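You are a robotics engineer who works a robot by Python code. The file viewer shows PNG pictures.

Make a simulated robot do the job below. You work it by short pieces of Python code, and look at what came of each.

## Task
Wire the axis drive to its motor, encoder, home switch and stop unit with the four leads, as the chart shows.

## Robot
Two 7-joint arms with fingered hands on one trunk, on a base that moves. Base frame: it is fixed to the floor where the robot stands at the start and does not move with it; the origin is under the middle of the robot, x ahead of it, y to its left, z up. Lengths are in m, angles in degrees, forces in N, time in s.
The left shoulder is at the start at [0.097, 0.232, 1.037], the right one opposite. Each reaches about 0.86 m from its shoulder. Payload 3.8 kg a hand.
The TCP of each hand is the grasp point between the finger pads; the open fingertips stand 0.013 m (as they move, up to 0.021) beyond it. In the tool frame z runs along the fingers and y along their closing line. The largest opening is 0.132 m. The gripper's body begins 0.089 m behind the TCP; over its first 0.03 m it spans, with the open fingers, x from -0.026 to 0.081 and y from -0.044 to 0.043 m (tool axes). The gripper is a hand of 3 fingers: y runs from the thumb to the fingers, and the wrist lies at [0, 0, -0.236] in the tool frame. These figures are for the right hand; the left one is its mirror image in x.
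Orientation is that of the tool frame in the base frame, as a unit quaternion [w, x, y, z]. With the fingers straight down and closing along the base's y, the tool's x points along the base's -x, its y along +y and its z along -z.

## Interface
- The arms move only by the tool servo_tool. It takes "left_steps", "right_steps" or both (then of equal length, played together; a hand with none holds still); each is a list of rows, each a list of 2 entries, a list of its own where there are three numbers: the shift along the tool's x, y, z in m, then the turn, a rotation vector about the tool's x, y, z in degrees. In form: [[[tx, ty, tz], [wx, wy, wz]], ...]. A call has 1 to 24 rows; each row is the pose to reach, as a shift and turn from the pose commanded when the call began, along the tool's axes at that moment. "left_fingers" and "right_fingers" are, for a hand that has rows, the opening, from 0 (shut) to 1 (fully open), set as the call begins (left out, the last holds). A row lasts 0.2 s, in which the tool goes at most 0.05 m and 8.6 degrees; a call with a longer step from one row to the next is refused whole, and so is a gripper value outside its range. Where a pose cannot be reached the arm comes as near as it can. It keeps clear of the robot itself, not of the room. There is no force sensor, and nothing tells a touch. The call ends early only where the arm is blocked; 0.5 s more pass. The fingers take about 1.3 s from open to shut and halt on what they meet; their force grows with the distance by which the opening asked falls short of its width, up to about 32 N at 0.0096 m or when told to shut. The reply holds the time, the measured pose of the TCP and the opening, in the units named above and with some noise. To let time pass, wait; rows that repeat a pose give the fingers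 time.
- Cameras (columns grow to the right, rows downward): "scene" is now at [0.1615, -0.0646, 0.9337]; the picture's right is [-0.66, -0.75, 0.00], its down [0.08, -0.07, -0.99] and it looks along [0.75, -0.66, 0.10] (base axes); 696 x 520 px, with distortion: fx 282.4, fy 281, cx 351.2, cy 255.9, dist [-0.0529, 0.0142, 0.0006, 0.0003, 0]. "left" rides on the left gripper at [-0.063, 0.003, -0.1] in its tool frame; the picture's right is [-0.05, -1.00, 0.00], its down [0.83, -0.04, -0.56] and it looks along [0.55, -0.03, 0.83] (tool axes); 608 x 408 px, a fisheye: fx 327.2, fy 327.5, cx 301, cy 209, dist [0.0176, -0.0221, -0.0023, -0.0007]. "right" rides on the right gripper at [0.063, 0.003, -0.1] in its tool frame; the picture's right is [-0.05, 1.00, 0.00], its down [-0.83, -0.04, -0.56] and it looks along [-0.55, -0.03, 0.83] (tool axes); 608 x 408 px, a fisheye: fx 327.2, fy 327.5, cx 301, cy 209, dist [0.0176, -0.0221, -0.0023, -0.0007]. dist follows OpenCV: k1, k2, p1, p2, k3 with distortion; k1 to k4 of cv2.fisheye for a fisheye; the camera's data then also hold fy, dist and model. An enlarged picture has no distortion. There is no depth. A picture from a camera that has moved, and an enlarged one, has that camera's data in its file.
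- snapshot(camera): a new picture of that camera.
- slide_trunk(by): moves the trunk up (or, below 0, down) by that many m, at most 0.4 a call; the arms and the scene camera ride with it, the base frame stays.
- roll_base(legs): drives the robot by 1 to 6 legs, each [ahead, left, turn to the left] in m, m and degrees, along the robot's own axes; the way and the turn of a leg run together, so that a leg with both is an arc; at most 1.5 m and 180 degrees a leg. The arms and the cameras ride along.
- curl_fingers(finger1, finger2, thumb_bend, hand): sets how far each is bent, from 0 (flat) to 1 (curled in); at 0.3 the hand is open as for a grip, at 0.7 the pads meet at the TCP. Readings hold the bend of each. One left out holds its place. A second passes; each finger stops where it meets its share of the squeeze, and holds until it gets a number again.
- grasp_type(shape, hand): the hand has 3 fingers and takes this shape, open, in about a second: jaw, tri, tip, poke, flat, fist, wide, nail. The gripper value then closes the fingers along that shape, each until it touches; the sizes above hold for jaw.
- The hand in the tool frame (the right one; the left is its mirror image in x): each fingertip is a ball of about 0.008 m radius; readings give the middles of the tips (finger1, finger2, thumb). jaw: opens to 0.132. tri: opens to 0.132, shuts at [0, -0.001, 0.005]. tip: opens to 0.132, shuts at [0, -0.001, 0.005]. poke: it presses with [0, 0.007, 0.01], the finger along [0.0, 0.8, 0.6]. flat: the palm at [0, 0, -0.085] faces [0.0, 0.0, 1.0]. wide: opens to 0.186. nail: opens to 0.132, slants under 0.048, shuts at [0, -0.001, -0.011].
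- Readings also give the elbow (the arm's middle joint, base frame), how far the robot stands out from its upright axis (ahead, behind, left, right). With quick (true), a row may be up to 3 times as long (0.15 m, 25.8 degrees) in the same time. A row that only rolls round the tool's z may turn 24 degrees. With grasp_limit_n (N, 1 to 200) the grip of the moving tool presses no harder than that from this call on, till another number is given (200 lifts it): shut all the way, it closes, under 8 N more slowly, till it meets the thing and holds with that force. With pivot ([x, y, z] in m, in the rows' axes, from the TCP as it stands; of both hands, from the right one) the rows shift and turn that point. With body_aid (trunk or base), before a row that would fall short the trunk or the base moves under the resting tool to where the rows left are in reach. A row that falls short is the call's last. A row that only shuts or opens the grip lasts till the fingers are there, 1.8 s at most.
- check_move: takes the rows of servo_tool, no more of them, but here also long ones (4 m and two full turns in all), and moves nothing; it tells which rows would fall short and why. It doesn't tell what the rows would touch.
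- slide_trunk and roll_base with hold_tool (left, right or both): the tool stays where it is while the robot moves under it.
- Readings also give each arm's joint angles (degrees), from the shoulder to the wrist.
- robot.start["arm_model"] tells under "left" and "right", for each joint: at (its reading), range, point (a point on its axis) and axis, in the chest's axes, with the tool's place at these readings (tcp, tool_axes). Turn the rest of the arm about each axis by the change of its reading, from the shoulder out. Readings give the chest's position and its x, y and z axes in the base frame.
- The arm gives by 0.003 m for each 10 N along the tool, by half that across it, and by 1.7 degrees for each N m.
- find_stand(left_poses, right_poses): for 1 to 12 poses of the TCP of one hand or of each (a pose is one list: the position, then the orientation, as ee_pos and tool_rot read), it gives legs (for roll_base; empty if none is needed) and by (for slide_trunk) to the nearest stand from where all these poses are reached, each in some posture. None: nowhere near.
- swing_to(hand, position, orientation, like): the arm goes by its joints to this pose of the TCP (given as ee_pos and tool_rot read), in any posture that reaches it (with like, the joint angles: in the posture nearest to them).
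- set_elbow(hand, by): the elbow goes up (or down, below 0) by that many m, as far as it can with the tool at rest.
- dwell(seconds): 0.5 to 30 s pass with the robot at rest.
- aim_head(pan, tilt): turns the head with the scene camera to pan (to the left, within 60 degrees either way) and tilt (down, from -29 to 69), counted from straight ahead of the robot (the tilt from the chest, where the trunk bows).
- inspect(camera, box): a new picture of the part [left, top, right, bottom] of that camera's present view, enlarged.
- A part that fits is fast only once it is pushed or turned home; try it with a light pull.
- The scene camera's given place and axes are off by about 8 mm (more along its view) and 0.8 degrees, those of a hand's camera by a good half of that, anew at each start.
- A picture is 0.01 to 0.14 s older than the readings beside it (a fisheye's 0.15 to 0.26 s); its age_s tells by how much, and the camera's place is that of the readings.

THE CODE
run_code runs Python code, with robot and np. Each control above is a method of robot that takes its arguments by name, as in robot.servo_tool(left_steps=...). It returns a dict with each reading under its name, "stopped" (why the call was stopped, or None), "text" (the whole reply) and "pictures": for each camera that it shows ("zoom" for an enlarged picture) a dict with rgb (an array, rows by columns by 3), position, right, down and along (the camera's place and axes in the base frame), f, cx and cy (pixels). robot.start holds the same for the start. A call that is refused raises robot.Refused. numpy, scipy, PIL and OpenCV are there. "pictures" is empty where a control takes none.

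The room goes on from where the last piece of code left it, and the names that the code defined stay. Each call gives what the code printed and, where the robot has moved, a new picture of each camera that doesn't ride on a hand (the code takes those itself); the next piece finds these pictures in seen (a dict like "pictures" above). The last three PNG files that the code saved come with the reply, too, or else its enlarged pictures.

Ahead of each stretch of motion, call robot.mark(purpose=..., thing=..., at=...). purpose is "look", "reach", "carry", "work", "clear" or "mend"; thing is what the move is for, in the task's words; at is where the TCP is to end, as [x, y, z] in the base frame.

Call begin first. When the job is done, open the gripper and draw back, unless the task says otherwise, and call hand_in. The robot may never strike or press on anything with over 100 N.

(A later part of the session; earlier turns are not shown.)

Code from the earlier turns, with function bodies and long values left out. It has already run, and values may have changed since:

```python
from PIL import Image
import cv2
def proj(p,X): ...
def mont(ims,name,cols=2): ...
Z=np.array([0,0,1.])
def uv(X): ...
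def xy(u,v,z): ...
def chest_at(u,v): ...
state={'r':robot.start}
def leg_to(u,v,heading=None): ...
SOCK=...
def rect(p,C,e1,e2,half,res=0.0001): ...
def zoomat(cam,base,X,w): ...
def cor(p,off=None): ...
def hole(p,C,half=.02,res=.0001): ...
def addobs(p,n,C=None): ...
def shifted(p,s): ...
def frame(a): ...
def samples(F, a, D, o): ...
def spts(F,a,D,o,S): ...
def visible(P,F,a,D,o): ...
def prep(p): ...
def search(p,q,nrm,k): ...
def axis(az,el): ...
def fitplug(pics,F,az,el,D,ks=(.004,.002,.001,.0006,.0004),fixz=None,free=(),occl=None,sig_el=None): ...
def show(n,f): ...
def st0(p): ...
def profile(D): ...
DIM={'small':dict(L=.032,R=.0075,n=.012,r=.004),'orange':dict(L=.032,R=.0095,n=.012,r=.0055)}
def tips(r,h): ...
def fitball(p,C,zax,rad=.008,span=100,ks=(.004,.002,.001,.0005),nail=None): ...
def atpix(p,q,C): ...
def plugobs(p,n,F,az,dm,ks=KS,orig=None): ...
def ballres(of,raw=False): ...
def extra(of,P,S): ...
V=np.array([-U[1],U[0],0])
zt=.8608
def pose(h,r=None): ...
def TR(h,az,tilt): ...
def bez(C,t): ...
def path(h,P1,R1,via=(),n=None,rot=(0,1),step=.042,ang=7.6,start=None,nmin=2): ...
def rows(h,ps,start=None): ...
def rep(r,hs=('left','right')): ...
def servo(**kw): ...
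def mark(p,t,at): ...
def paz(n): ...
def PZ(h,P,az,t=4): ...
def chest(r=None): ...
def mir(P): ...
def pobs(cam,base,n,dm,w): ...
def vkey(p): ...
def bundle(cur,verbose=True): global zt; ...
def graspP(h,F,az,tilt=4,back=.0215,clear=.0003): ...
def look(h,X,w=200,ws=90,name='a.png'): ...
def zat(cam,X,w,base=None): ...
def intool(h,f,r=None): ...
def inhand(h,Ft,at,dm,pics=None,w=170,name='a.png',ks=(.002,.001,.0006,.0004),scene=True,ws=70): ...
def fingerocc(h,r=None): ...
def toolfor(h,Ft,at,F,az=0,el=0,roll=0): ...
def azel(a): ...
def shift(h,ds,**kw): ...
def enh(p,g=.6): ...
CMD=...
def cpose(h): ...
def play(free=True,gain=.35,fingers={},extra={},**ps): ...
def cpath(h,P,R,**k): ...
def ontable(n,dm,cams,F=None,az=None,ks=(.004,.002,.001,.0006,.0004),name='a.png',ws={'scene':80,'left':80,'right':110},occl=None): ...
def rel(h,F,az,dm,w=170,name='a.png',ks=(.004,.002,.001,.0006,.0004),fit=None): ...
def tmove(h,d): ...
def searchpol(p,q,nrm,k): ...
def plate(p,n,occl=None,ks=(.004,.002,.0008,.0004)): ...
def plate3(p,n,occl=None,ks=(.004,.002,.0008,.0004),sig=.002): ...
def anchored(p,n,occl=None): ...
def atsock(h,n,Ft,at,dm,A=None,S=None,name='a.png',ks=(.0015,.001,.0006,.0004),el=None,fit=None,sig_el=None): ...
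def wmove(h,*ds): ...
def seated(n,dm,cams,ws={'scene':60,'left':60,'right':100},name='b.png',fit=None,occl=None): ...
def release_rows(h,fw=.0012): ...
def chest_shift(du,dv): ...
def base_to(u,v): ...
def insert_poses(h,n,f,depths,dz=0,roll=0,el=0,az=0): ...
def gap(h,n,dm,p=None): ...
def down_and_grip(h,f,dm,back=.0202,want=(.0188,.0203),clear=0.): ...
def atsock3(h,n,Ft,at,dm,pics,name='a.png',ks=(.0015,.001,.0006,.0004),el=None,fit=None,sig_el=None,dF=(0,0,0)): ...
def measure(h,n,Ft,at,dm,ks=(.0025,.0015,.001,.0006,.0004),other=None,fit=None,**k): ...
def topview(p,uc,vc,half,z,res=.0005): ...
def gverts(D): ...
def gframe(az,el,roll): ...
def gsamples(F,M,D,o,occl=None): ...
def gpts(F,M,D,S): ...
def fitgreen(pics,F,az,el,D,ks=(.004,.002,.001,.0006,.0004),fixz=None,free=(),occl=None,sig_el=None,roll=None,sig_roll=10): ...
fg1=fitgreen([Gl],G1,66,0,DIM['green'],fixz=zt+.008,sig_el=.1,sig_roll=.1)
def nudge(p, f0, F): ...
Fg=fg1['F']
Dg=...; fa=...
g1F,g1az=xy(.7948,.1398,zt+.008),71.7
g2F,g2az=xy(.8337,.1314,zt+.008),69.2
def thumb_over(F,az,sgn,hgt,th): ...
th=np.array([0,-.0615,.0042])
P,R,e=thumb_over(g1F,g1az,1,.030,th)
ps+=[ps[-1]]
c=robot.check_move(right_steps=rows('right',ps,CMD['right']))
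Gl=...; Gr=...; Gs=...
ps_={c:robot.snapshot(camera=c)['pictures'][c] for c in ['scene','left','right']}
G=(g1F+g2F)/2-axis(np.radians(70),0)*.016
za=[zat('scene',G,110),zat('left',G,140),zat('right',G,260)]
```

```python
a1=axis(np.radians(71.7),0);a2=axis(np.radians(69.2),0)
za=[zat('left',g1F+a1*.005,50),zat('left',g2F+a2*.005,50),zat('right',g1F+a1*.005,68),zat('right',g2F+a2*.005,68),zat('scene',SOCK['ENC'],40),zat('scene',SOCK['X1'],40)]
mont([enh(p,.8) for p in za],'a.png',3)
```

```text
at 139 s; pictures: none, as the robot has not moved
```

View /workdir/runs/start0/a.png

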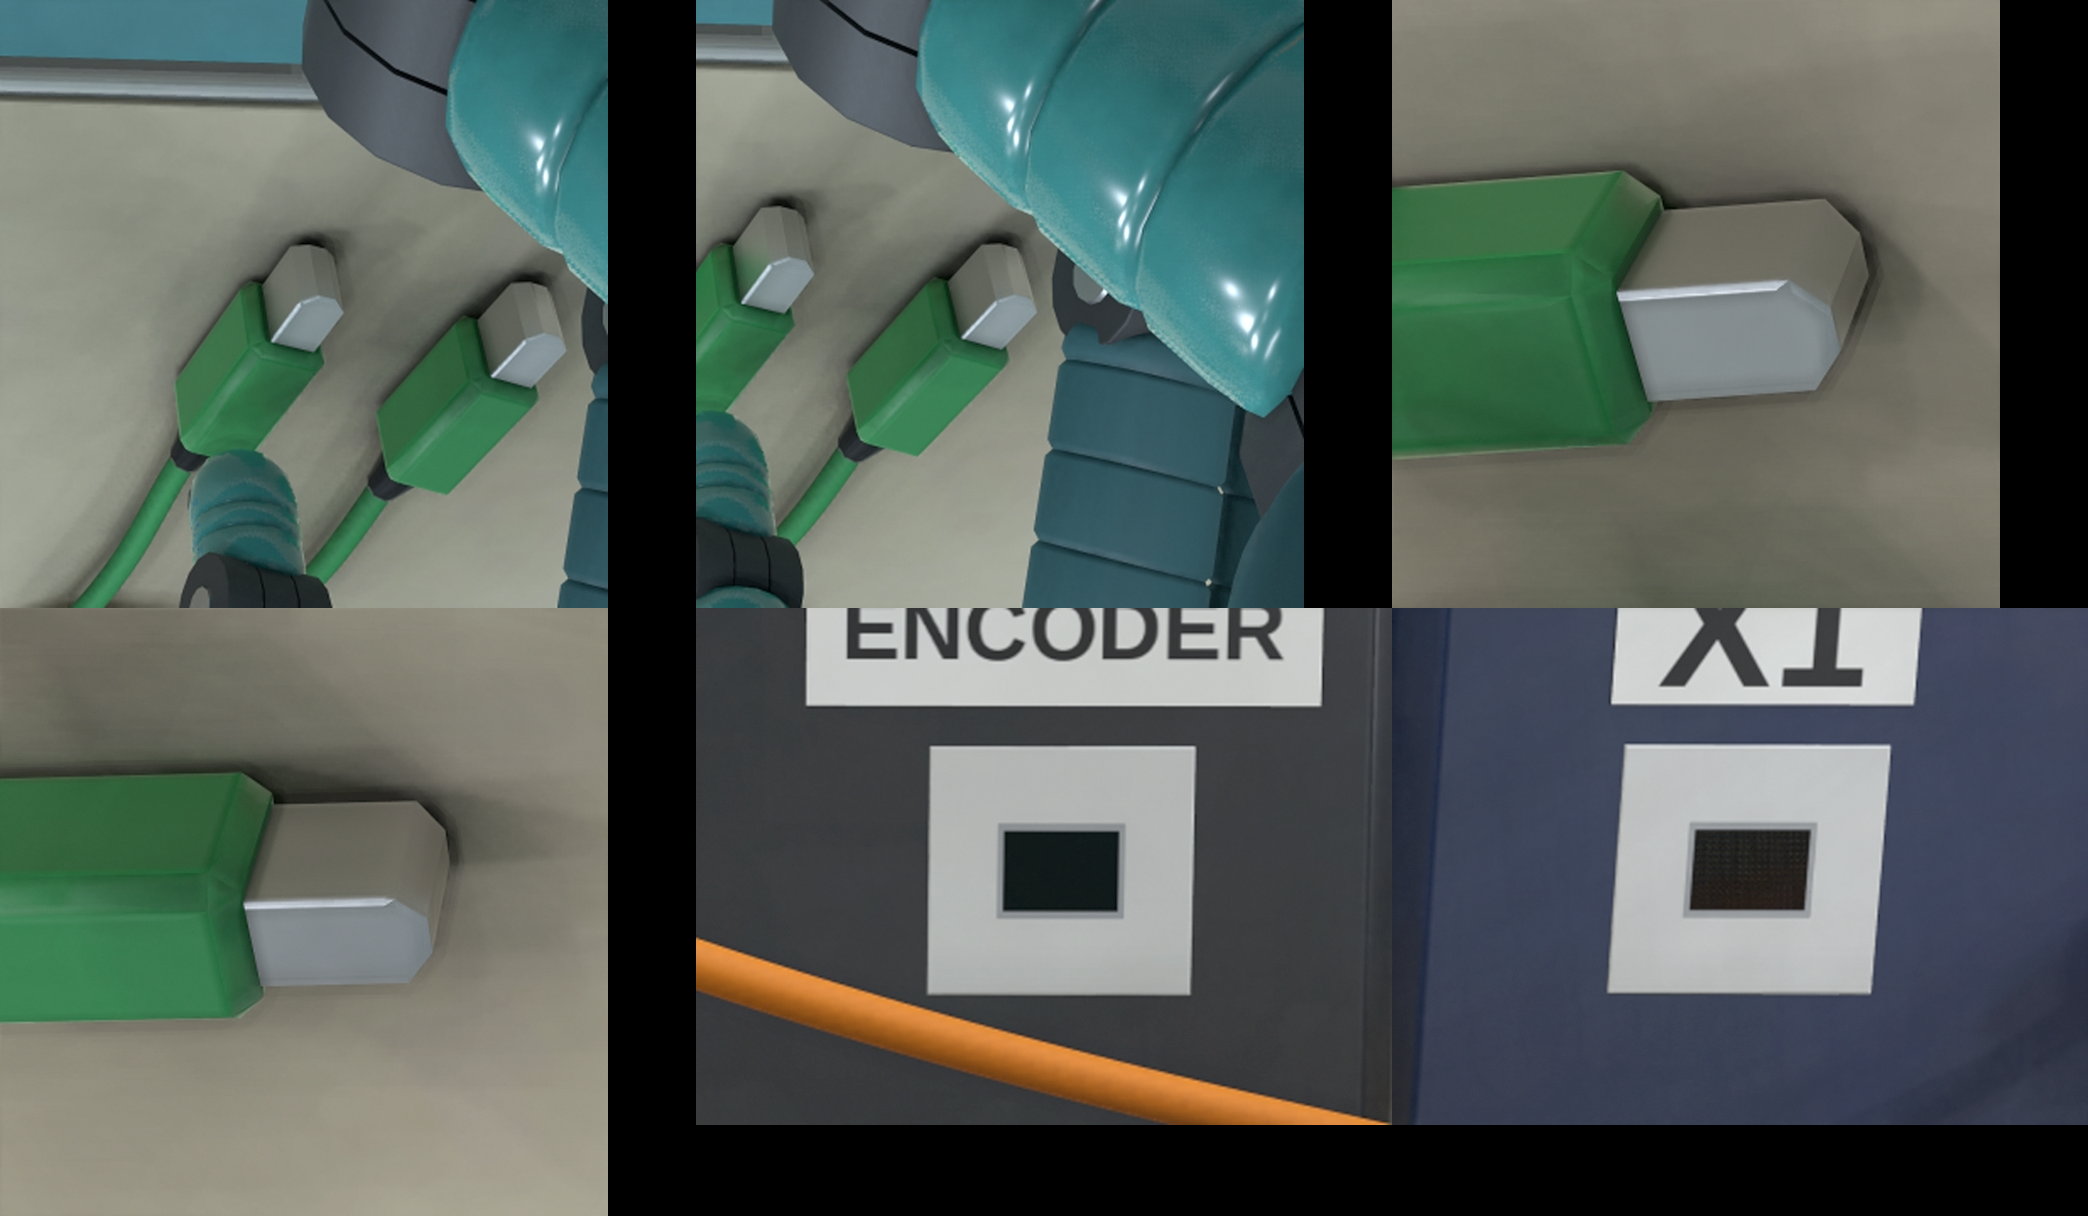

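```python
h='right';th=np.array([0,-.0615,.0042])
P0,R0=CMD[h];e1=np.cross(Z,a1);e2=-np.cross(Z,a2)
print(uv(e1),uv(e2), uv(tips(state['r'],h)[0][2]))
ps=[(P0+d,R0) for d in [-Z*.004,-Z*.007,-Z*.007+e1*.003,-Z*.0062+e1*.008,-Z*.0058+e1*.014,-Z*.0068+e1*.020,-Z*.007+e1*.024,-Z*.001+e1*.024]]
P2,R2,e2=thumb_over(g2F,69.2,-1,.030,th)
ps+=path(h,P2,R2,via=[ps[-1][0]+Z*.008,P2+Z*.008],start=ps[-1])
ps2=ps+[(P2-Z*.007+e2*d,R2) for d in (0,.012,.024)]
print(len(ps));print(robot.check_move(right_steps=rows(h,ps2,CMD[h]))['text'][:900])
```

```text
[-0.9494  0.314   0.    ] [ 0.9348 -0.3551 -0.    ] [0.787  0.1227 0.8912]
10
every row is in reach
right fingertips at the last pose, as now bent (base frame): [[0.897, -0.153, 0.883], [0.915, -0.169, 0.883], [0.821, -0.25, 0.884]]
at 139 s; pictures: scene
```

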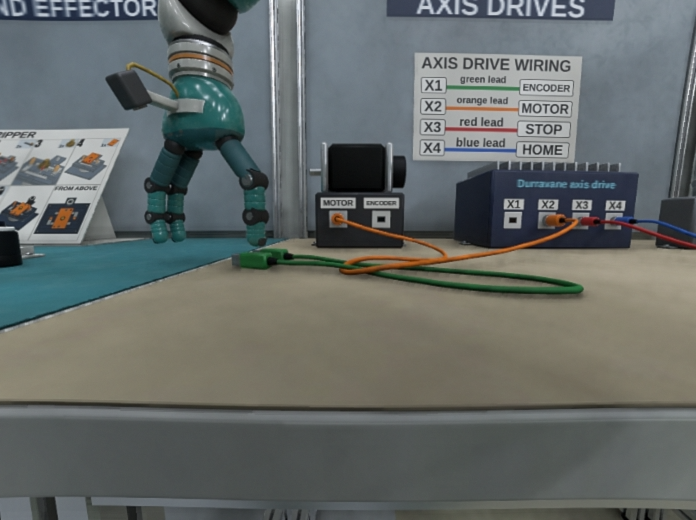

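```python
mark('work','green lead plug (roll it flat)',ps[6][0])
r=play(right=ps[:7],free=False)
za=[zat('scene',G,110),zat('left',G,110),zat('right',G,260)]
mont([enh(p,.8) for p in za],'a.png',2);print(uv(tips(r,h)[0][2]))
```

```text
t 140.3 stopped None
right [0.7854 0.1871 0.889 ] az -19.59 tilt 0.17 roll 0.19 w 0.1040 [163.0, 11.2, -121.9, 68.3, -29.5, 66.9, 173.1] [[0.0114, 0.0618, 0.005], [-0.0123, 0.0614, 0.0052], [0.0002, -0.0621, 0.0045]]
right off aim mm [-0.  -1.8  0.5] deg [-0.06 -0.16  0.04]
[0.7644 0.1287 0.8843]
at 140 s; pictures: scene, a.png
```

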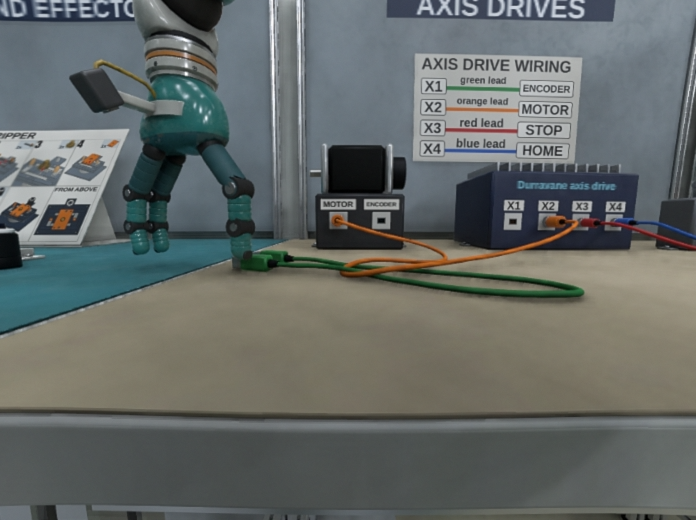

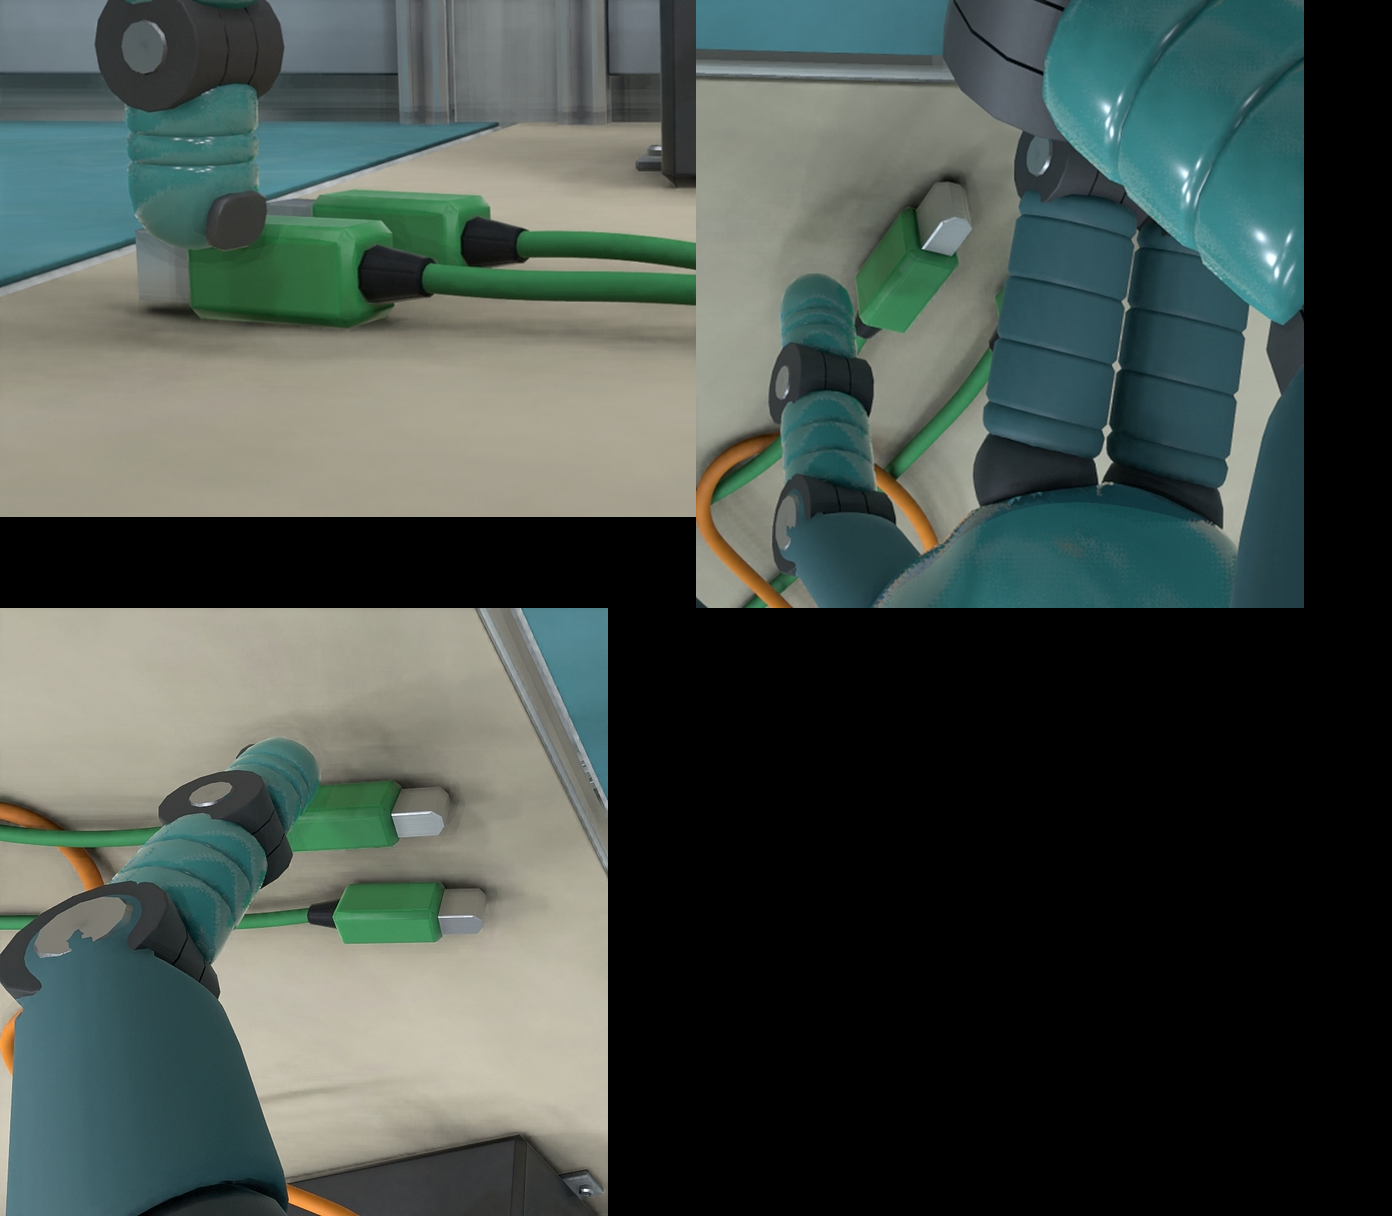

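```python
T=tips(state['r'],h)[0][2]
A=zat('scene',T-Z*.008,50);Ac=cor(A)
print(uv(Ac['position']))
f=fitgreen([A],g1F,71.7,0,DIM['green'],fixz=g1F[2],sig_el=.1,occl=lambda P,o:np.linalg.norm(np.cross(P-T,(P-o)/np.linalg.norm(P-o,axis=1)[:,None]),axis=1)<.011);show('g1',f);print(g1F[2]-zt)
im=f['ims'][0].copy()
for t in np.linspace(0,2*np.pi,40):
    w=proj(Ac,(T+.008*(np.cos(t)*Ac['right']+np.sin(t)*Ac['down']))[None])[0];cv2.circle(im,(int(w[0]),int(w[1])),2,(255,0,0),-1)
Image.fromarray(cv2.resize(im,None,fx=1.5,fy=1.5)).save('a.png')
print(A['f']/((T-Ac['position'])@Ac['along'])/1000,'px/mm')
```

```text
[0.5097 0.0277 0.913 ]
roll 84.6
g1 [0.7975 0.1405 0.8689] az 72.4 el -0.0 med 0.09mm inl 0.78 n 51 {'L': 32.0, 'A': 8.0, 'B': 6.2, 'n': 13.0, 'a': 6.0, 'b': 4.0, 'R': 5.9}
0.008000000000000007
14.95084715203839 px/mm
at 140 s; pictures: a.png
```

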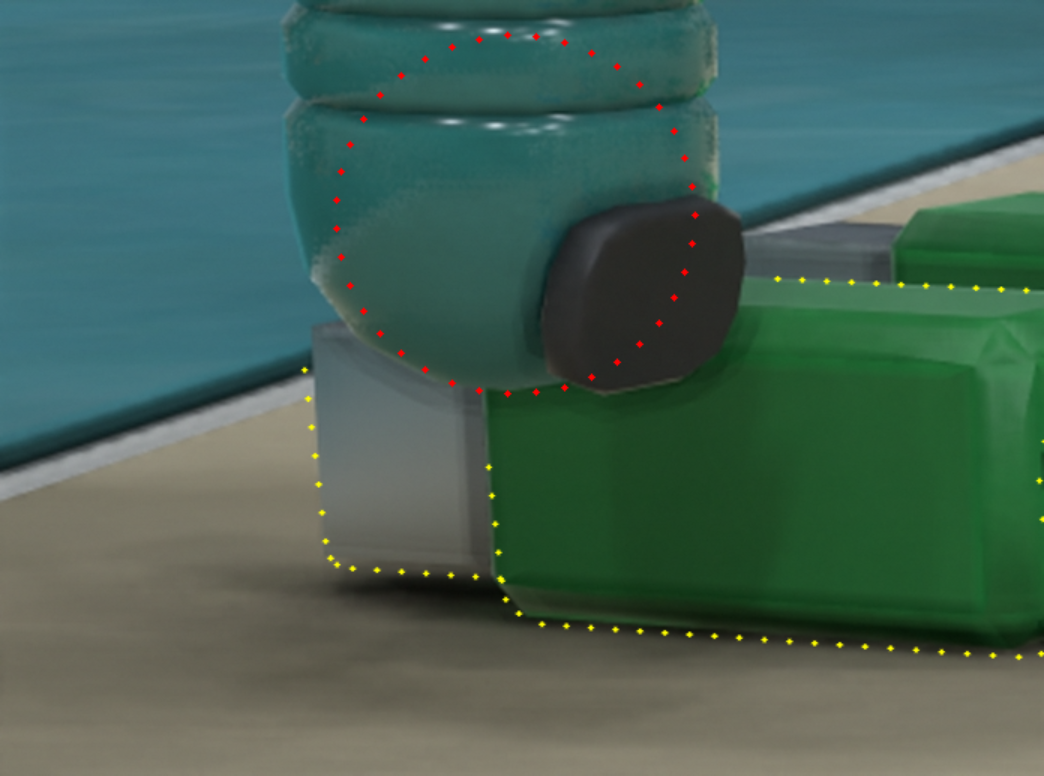

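```python
def onplane(pc,px,P0,n):
    d=pc['along']+pc['right']*(px[0]-pc['cx'])/pc['f']+pc['down']*(px[1]-pc['cy'])/pc['f'];o=pc['position']
    return o+d*((P0-o)@n)/(d@n)
for px,off in [((780,281),-.0045),((780,306),.0045),((780,346),.0062),((780,605),.0062),((780,627),.0045)]:
    X=onplane(Ac,np.array(px)/1.5,g1F+e1*off,e1);print(px,uv(X),round((X[2]-zt)*1000,2))
Ar=zat('right',g1F-a1*.012,150);fr=fitgreen([Ar],g1F,71.7,0,DIM['green'],fixz=g1F[2],sig_el=.1,occl=fingerocc('right'));show('g1 right',fr)
Al=zat('left',g1F-a1*.012,60);fl=fitgreen([Al],g1F,71.7,0,DIM['green'],fixz=g1F[2],sig_el=.1);show('g1 left',fl)
mont(fr['ims']+fl['ims'],'b.png',2)
```

```text
(780, 281) [0.7956 0.128  0.8775] 16.58
(780, 306) [0.7849 0.1243 0.8776] 16.69
(780, 346) [0.7829 0.1236 0.8759] 15.01
(780, 605) [0.7831 0.1242 0.8633] 2.36
(780, 627) [0.7852 0.125  0.8618] 0.91
roll 90.8
g1 right [0.7928 0.1393 0.8689] az 72.1 el -0.0 med 0.08mm inl 0.81 n 81 {'L': 32.0, 'A': 8.0, 'B': 6.2, 'n': 13.0, 'a': 6.0, 'b': 4.0, 'R': 5.9}
roll 92.2
g1 left [0.7946 0.1392 0.8689] az 71.5 el -0.0 med 0.14mm inl 0.78 n 119 {'L': 32.0, 'A': 8.0, 'B': 6.2, 'n': 13.0, 'a': 6.0, 'b': 4.0, 'R': 5.9}
at 140 s; pictures: b.png
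```

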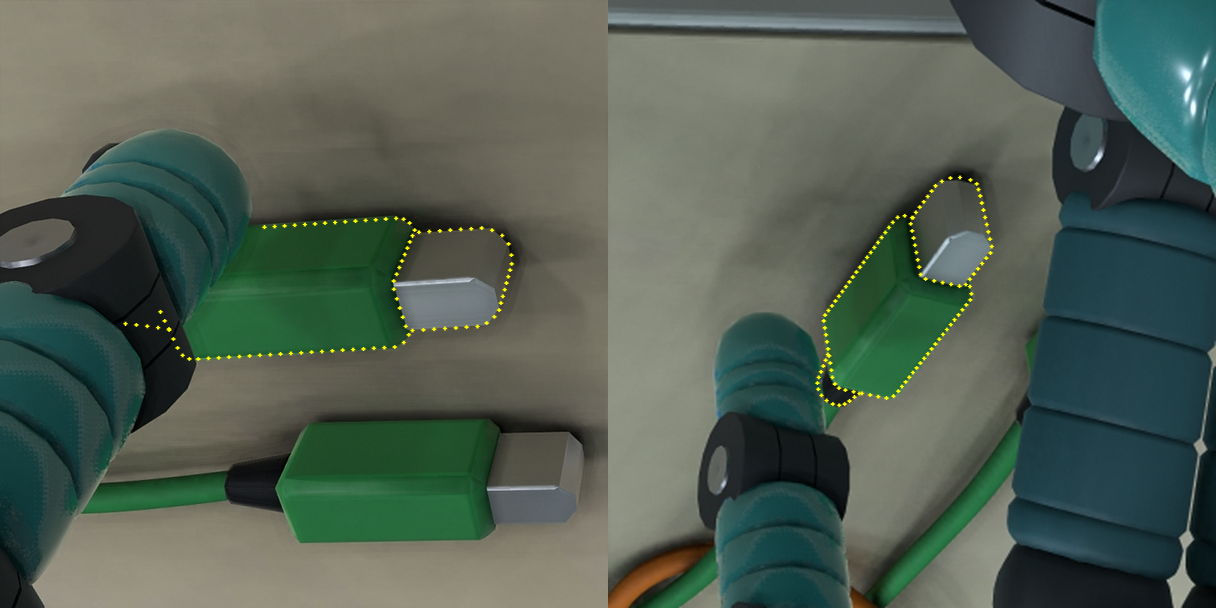

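```python
Pc,Rc=CMD[h]
Pb=P0-e1*.001+V*.0005
ps=[(Pc+Z*.004-e1*.004,R0),(Pb-Z*.002+e1*.008,R0),(Pb-Z*.003,R0),(Pb-Z*.007,R0),(Pb-Z*.0092,R0)]
mark('mend','green lead plug (roll it flat)',ps[-1][0])
r=play(right=ps,free=False)
za=[zat('scene',G,60),zat('left',G,110),zat('right',G,200)]
mont([enh(p,.8) for p in za],'a.png',2);print(uv(tips(r,h)[0][2]))
```

```text
t 141.5 stopped None
right [0.8101 0.1815 0.8892] az -19.59 tilt 0.17 roll 0.19 w 0.1040 [160.3, 11.1, -122.6, 63.1, -30.3, 69.5, 169.9] [[0.0114, 0.0618, 0.005], [-0.0123, 0.0614, 0.0052], [0.0002, -0.0621, 0.0045]]
right off aim mm [ 0.9 -0.1  2.9] deg [-0.06 -0.16  0.04]
[0.7891 0.123  0.8845]
at 142 s; pictures: scene, a.png
```

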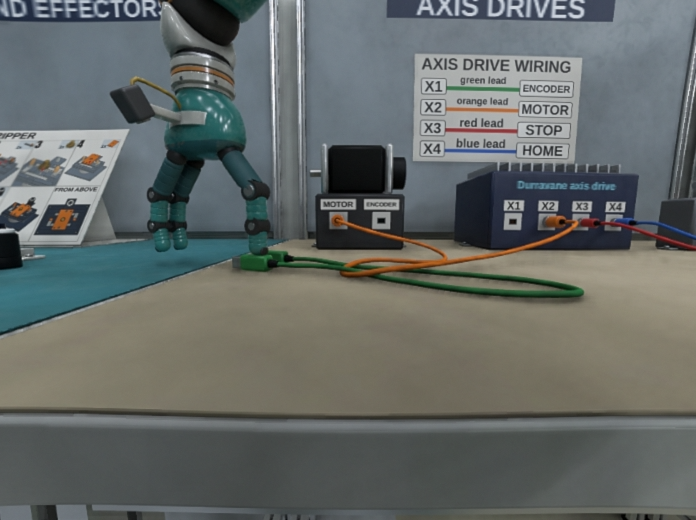

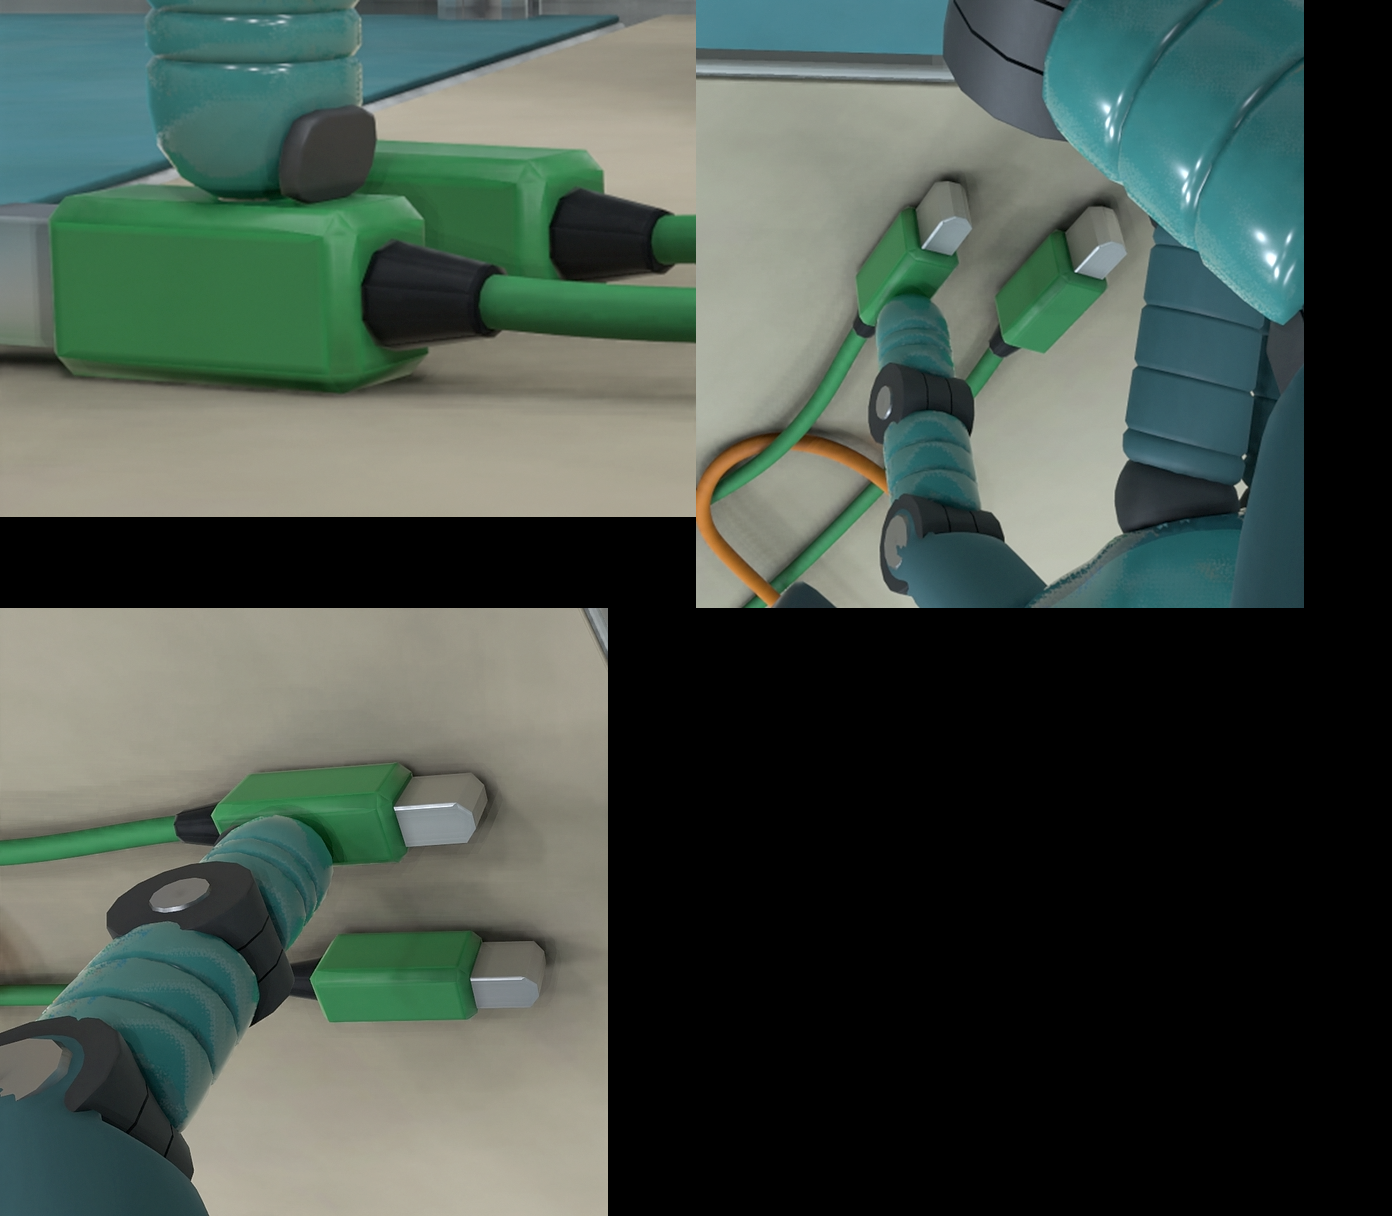

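```python
Pc,Rc=CMD[h]
ps=[(Pc+e1*d+Z*z,R0) for d,z in [(.003,.0007),(.008,.0015),(.013,.0015),(.018,.0005),(.022,0),(.024,0)]]
mark('work','green lead plug (roll it flat)',ps[-1][0])
r=play(right=ps,free=False)
za=[zat('scene',G+e1*.01,80),zat('left',G,110),zat('right',G,230)]
mont([enh(p,.8) for p in za],'a.png',2);print(uv(tips(r,h)[0][2]))
```

```text
t 143.2 stopped None
right [0.7878 0.1873 0.8859] az -19.59 tilt 0.17 roll 0.19 w 0.1058 [162.5, 11.0, -121.9, 67.7, -29.8, 67.1, 172.9] [[0.0114, 0.0618, 0.005], [-0.0123, 0.0614, 0.0052], [0.0002, -0.0621, 0.0045]]
right off aim mm [ 1.4 -1.8 -0.4] deg [-0.06 -0.16  0.04]
[0.7668 0.1289 0.8812]
at 143 s; pictures: scene, a.png
```

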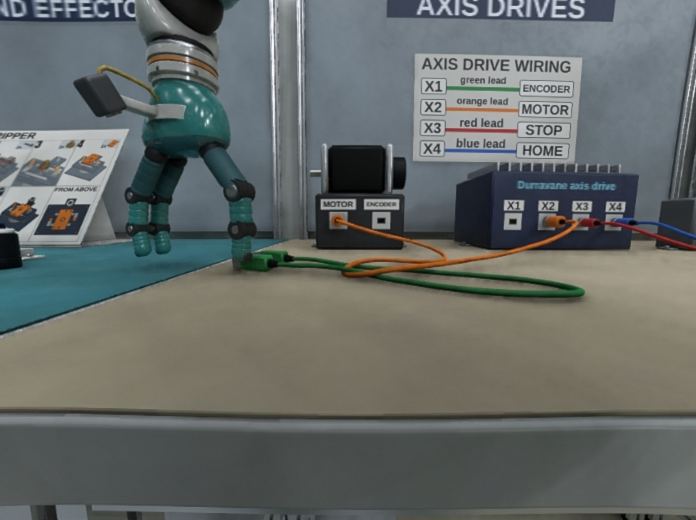

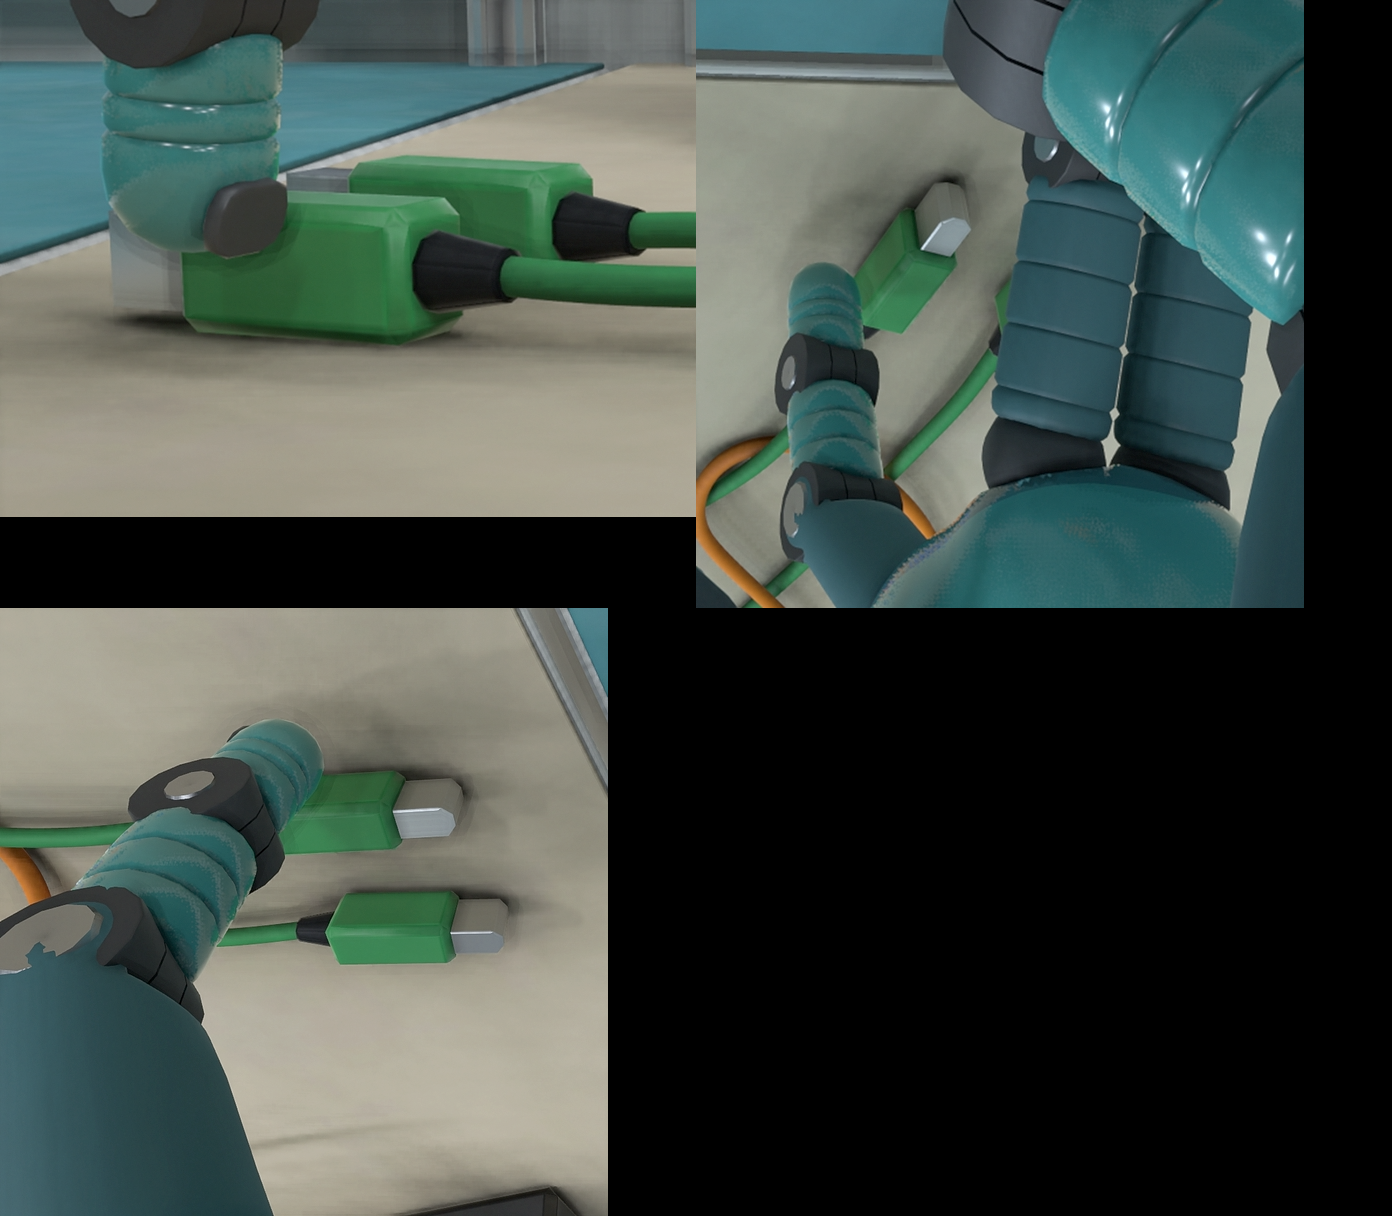

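```python
Rg=TR(h,71.7,0);wq=.08;fy=wq/2+.009
def ballpose(F,a,e,x,hg,off,R,along=.016):
    B=F-a*along+e*x;B=B+Z*(zt+hg-B[2]);return B-R@np.array(off),R
offF=[0,fy,.005];offT=[0,-fy,.0045]
Ps,_=ballpose(g1F,a1,e1,-.002,.031,offF,Rg)
Pc,Rc=CMD[h]
ps=cpath(h,Ps,Rg,via=[Pc+Z*.04,Ps+Z*.03],rot=(.06,.95),ang=8.3)
print(len(ps),uv(Ps));
for p,R in ps: print(np.round(uv(p+R@np.array([0,-.055,.005])),3),np.round(uv(p+R@np.array([0,.055,.005])),3))
print(robot.check_move(right_steps=rows(h,ps,CMD[h]))['text'][:500])
```

```text
15 [0.8382 0.1086 0.8969]
[0.768 0.137 0.884] [0.805 0.241 0.884]
[0.771 0.135 0.891] [0.804 0.24  0.891]
[0.781 0.129 0.898] [0.799 0.237 0.898]
[0.793 0.122 0.904] [0.796 0.232 0.904]
[0.805 0.115 0.908] [0.793 0.224 0.908]
[0.817 0.109 0.911] [0.79  0.215 0.911]
[0.829 0.104 0.912] [0.788 0.205 0.912]
[0.841 0.099 0.913] [0.786 0.194 0.913]
[0.853 0.096 0.913] [0.785 0.182 0.913]
[0.863 0.093 0.912] [0.784 0.169 0.912]
[0.873 0.091 0.91 ] [0.784 0.156 0.91 ]
[0.882 0.09  0.906] [0.785 0.142 0.906]
[0.889 0.092 0.9  ] [0.785 0.13  0.9  ]
[0.89  0.091 0.894] [0.786 0.126 0.894]
[0.89  0.091 0.892] [0.786 0.126 0.892]
every row is in reach
right fingertips at the last pose, as now bent (base frame): [[0.758, -0.21, 0.892], [0.774, -0.192, 0.892], [0.857, -0.284, 0.893]]
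at 143 s; pictures: scene
```

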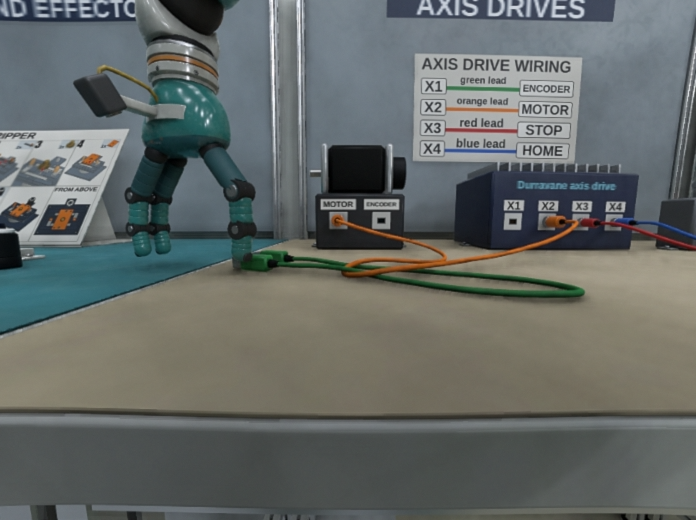

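```python
mark('mend','green lead plug (roll it flat)',Ps)
r=play(right=ps+[ps[-1]],fingers={'right':wq/.132})
print(uv(tips(r,h)[0][0]),uv(tips(r,h)[0][1]),uv(tips(r,h)[0][2]))
za=[zat('scene',G+e1*.01,80),zat('left',G,90),zat('right',G,260)]
mont([enh(p,.8) for p in za],'a.png',2)
```

```text
t 146.6 stopped None
right [0.8394 0.1081 0.8953] az 71.49 tilt 0.20 roll 0.16 w 0.0794 [149.5, 27.3, -105.4, 72.5, -53.4, 76.6, 85.2] [[0.012, 0.048, 0.0059], [-0.0113, 0.0473, 0.0055], [0.0001, -0.0489, 0.005]]
right off aim mm [ 1.2 -0.5 -1.6] deg [-0.16 -0.2   0.21]
[0.79   0.112  0.8895] [0.7981 0.1339 0.89  ] [0.8857 0.0925 0.8902]
at 147 s; pictures: scene, a.png
```

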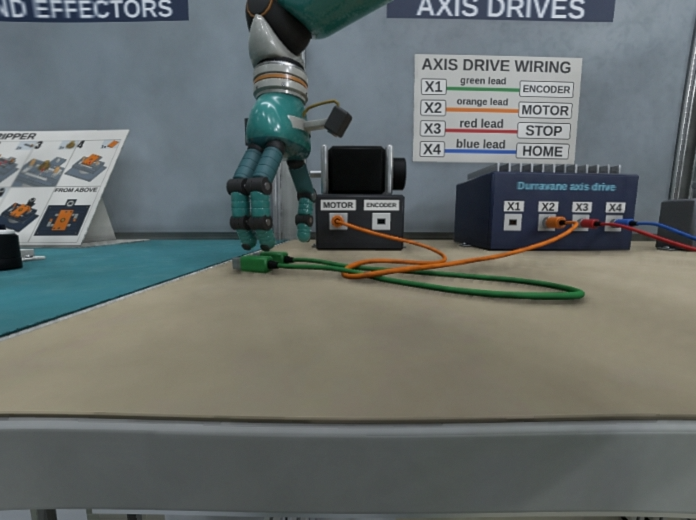

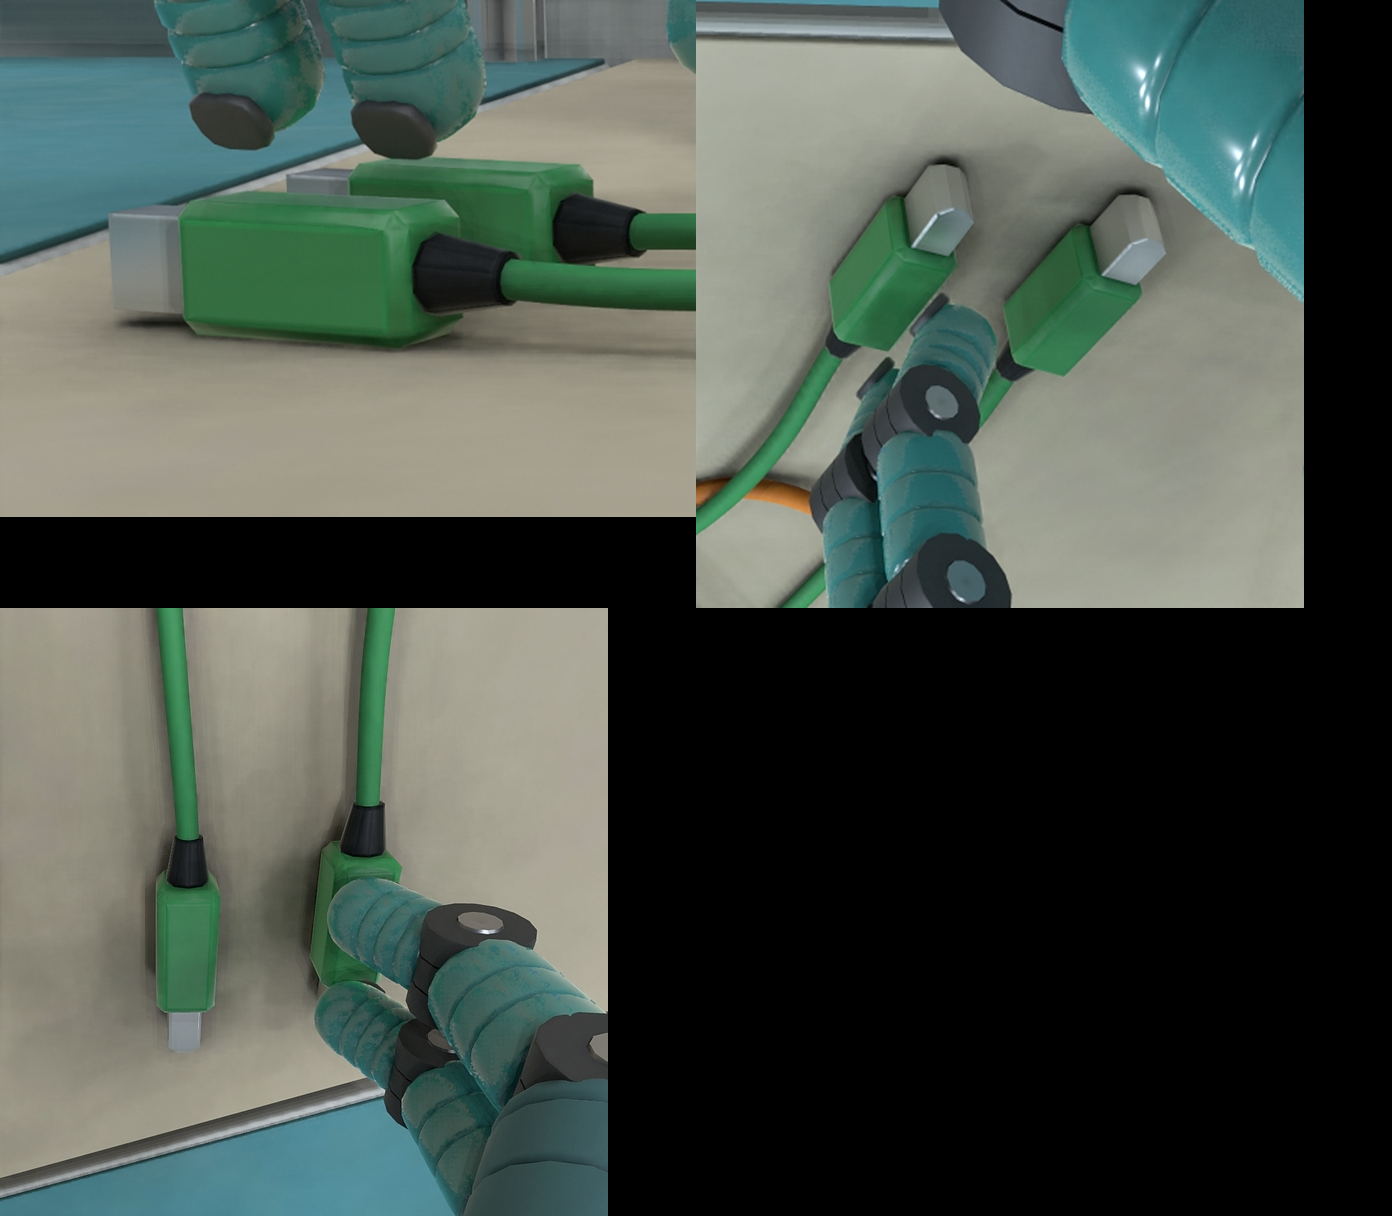

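```python
def gbench(h,F,az,w=150,roll=90,cam=None):
    A=zat(cam or h,F-axis(np.radians(az),0)*.014,w);hz=zt+(.008 if abs(roll-90)<20 else .0062)
    F=F+Z*(hz-F[2])
    f=fitgreen([A],F,az,0,DIM['green'],fixz=hz,sig_el=.1,roll=roll,occl=fingerocc(h));show(cam or h,f);intool(h,f);return f
f1=gbench(h,g1F,71.7);f2=gbench(h,g2F,69.2);f3=gbench(h,g1F,71.7,w=60,cam='left');f4=gbench(h,g2F,69.2,w=60,cam='left')
mont(f1['ims']+f2['ims']+f3['ims']+f4['ims'],'a.png',2)
```

```text
roll 86.8
right [0.794  0.1383 0.8689] az 70.9 el -0.0 med 0.07mm inl 0.79 n 62 {'L': 32.0, 'A': 8.0, 'B': 6.2, 'n': 13.0, 'a': 6.0, 'b': 4.0, 'R': 5.9}
in tool: F mm [-14.1  52.5  26.6] yaw -0.6 pitch 0.2 rear [17.9 52.9 26.5]
roll 82.7
right [0.8321 0.1308 0.8689] az 69.3 el 0.0 med 0.05mm inl 0.79 n 97 {'L': 32.0, 'A': 8.0, 'B': 6.2, 'n': 13.0, 'a': 6.0, 'b': 4.0, 'R': 5.9}
in tool: F mm [-19.1  14.   26.5] yaw -2.2 pitch 0.2 rear [12.9 15.2 26.4]
roll 90.1
left [0.7941 0.1392 0.8689] az 70.7 el -0.0 med 0.08mm inl 0.81 n 85 {'L': 32.0, 'A': 8.0, 'B': 6.2, 'n': 13.0, 'a': 6.0, 'b': 4.0, 'R': 5.9}
in tool: F mm [-15.   52.7  26.6] yaw -0.8 pitch 0.2 rear [17.  53.1 26.5]
roll 92.3
left [0.8332 0.1314 0.8689] az 68.9 el -0.0 med 0.10mm inl 0.87 n 114 {'L': 32.0, 'A': 8.0, 'B': 6.2, 'n': 13.0, 'a': 6.0, 'b': 4.0, 'R': 5.9}
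in tool: F mm [-20.   13.1  26.5] yaw -2.6 pitch 0.2 rear [12.  14.6 26.4]
at 147 s; pictures: a.png
```

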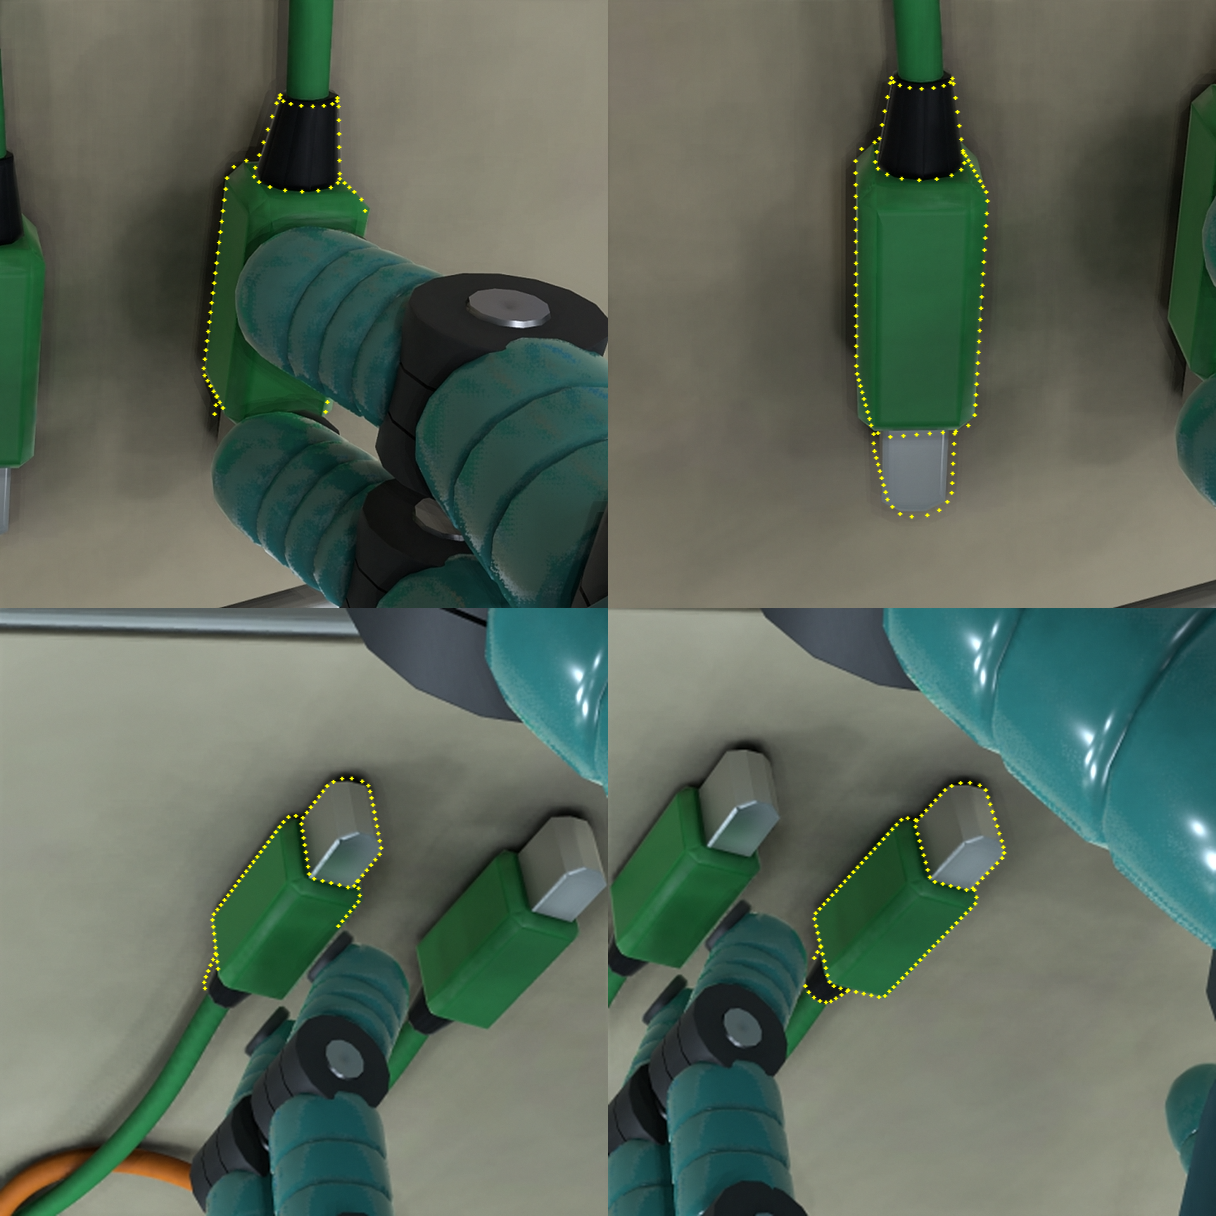

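```python
Pq,Rq=CMD[h]
st=lambda L:[(Pq+Rq@np.array([.0015,y/1000,z/1000]),Rq) for y,z in L]
ps=st([(3.3,3.5),(3.8,7),(5,7.2),(8,7),(12,6.7),(16,6.7),(19,7)])
mark('work','green lead plug (roll it flat)',ps[-1][0])
r=play(right=ps,free=False)
za=[zat('scene',G+e1*.01,80),zat('left',G,90),zat('right',G,260)]
mont([enh(p,.8) for p in za],'a.png',2)
```

```text
t 148.3 stopped None
right [0.8204 0.113  0.8892] az 72.00 tilt 0.05 roll 0.10 w 0.0801 [150.3, 27.7, -105.2, 77.1, -53.8, 74.6, 88.3] [[0.0121, 0.0484, 0.0048], [-0.012, 0.048, 0.0058], [-0.0003, -0.048, 0.0049]]
right off aim mm [ 0.3 -0.1 -0.2] deg [-0.05  0.02 -0.38]
at 148 s; pictures: scene, a.png
```

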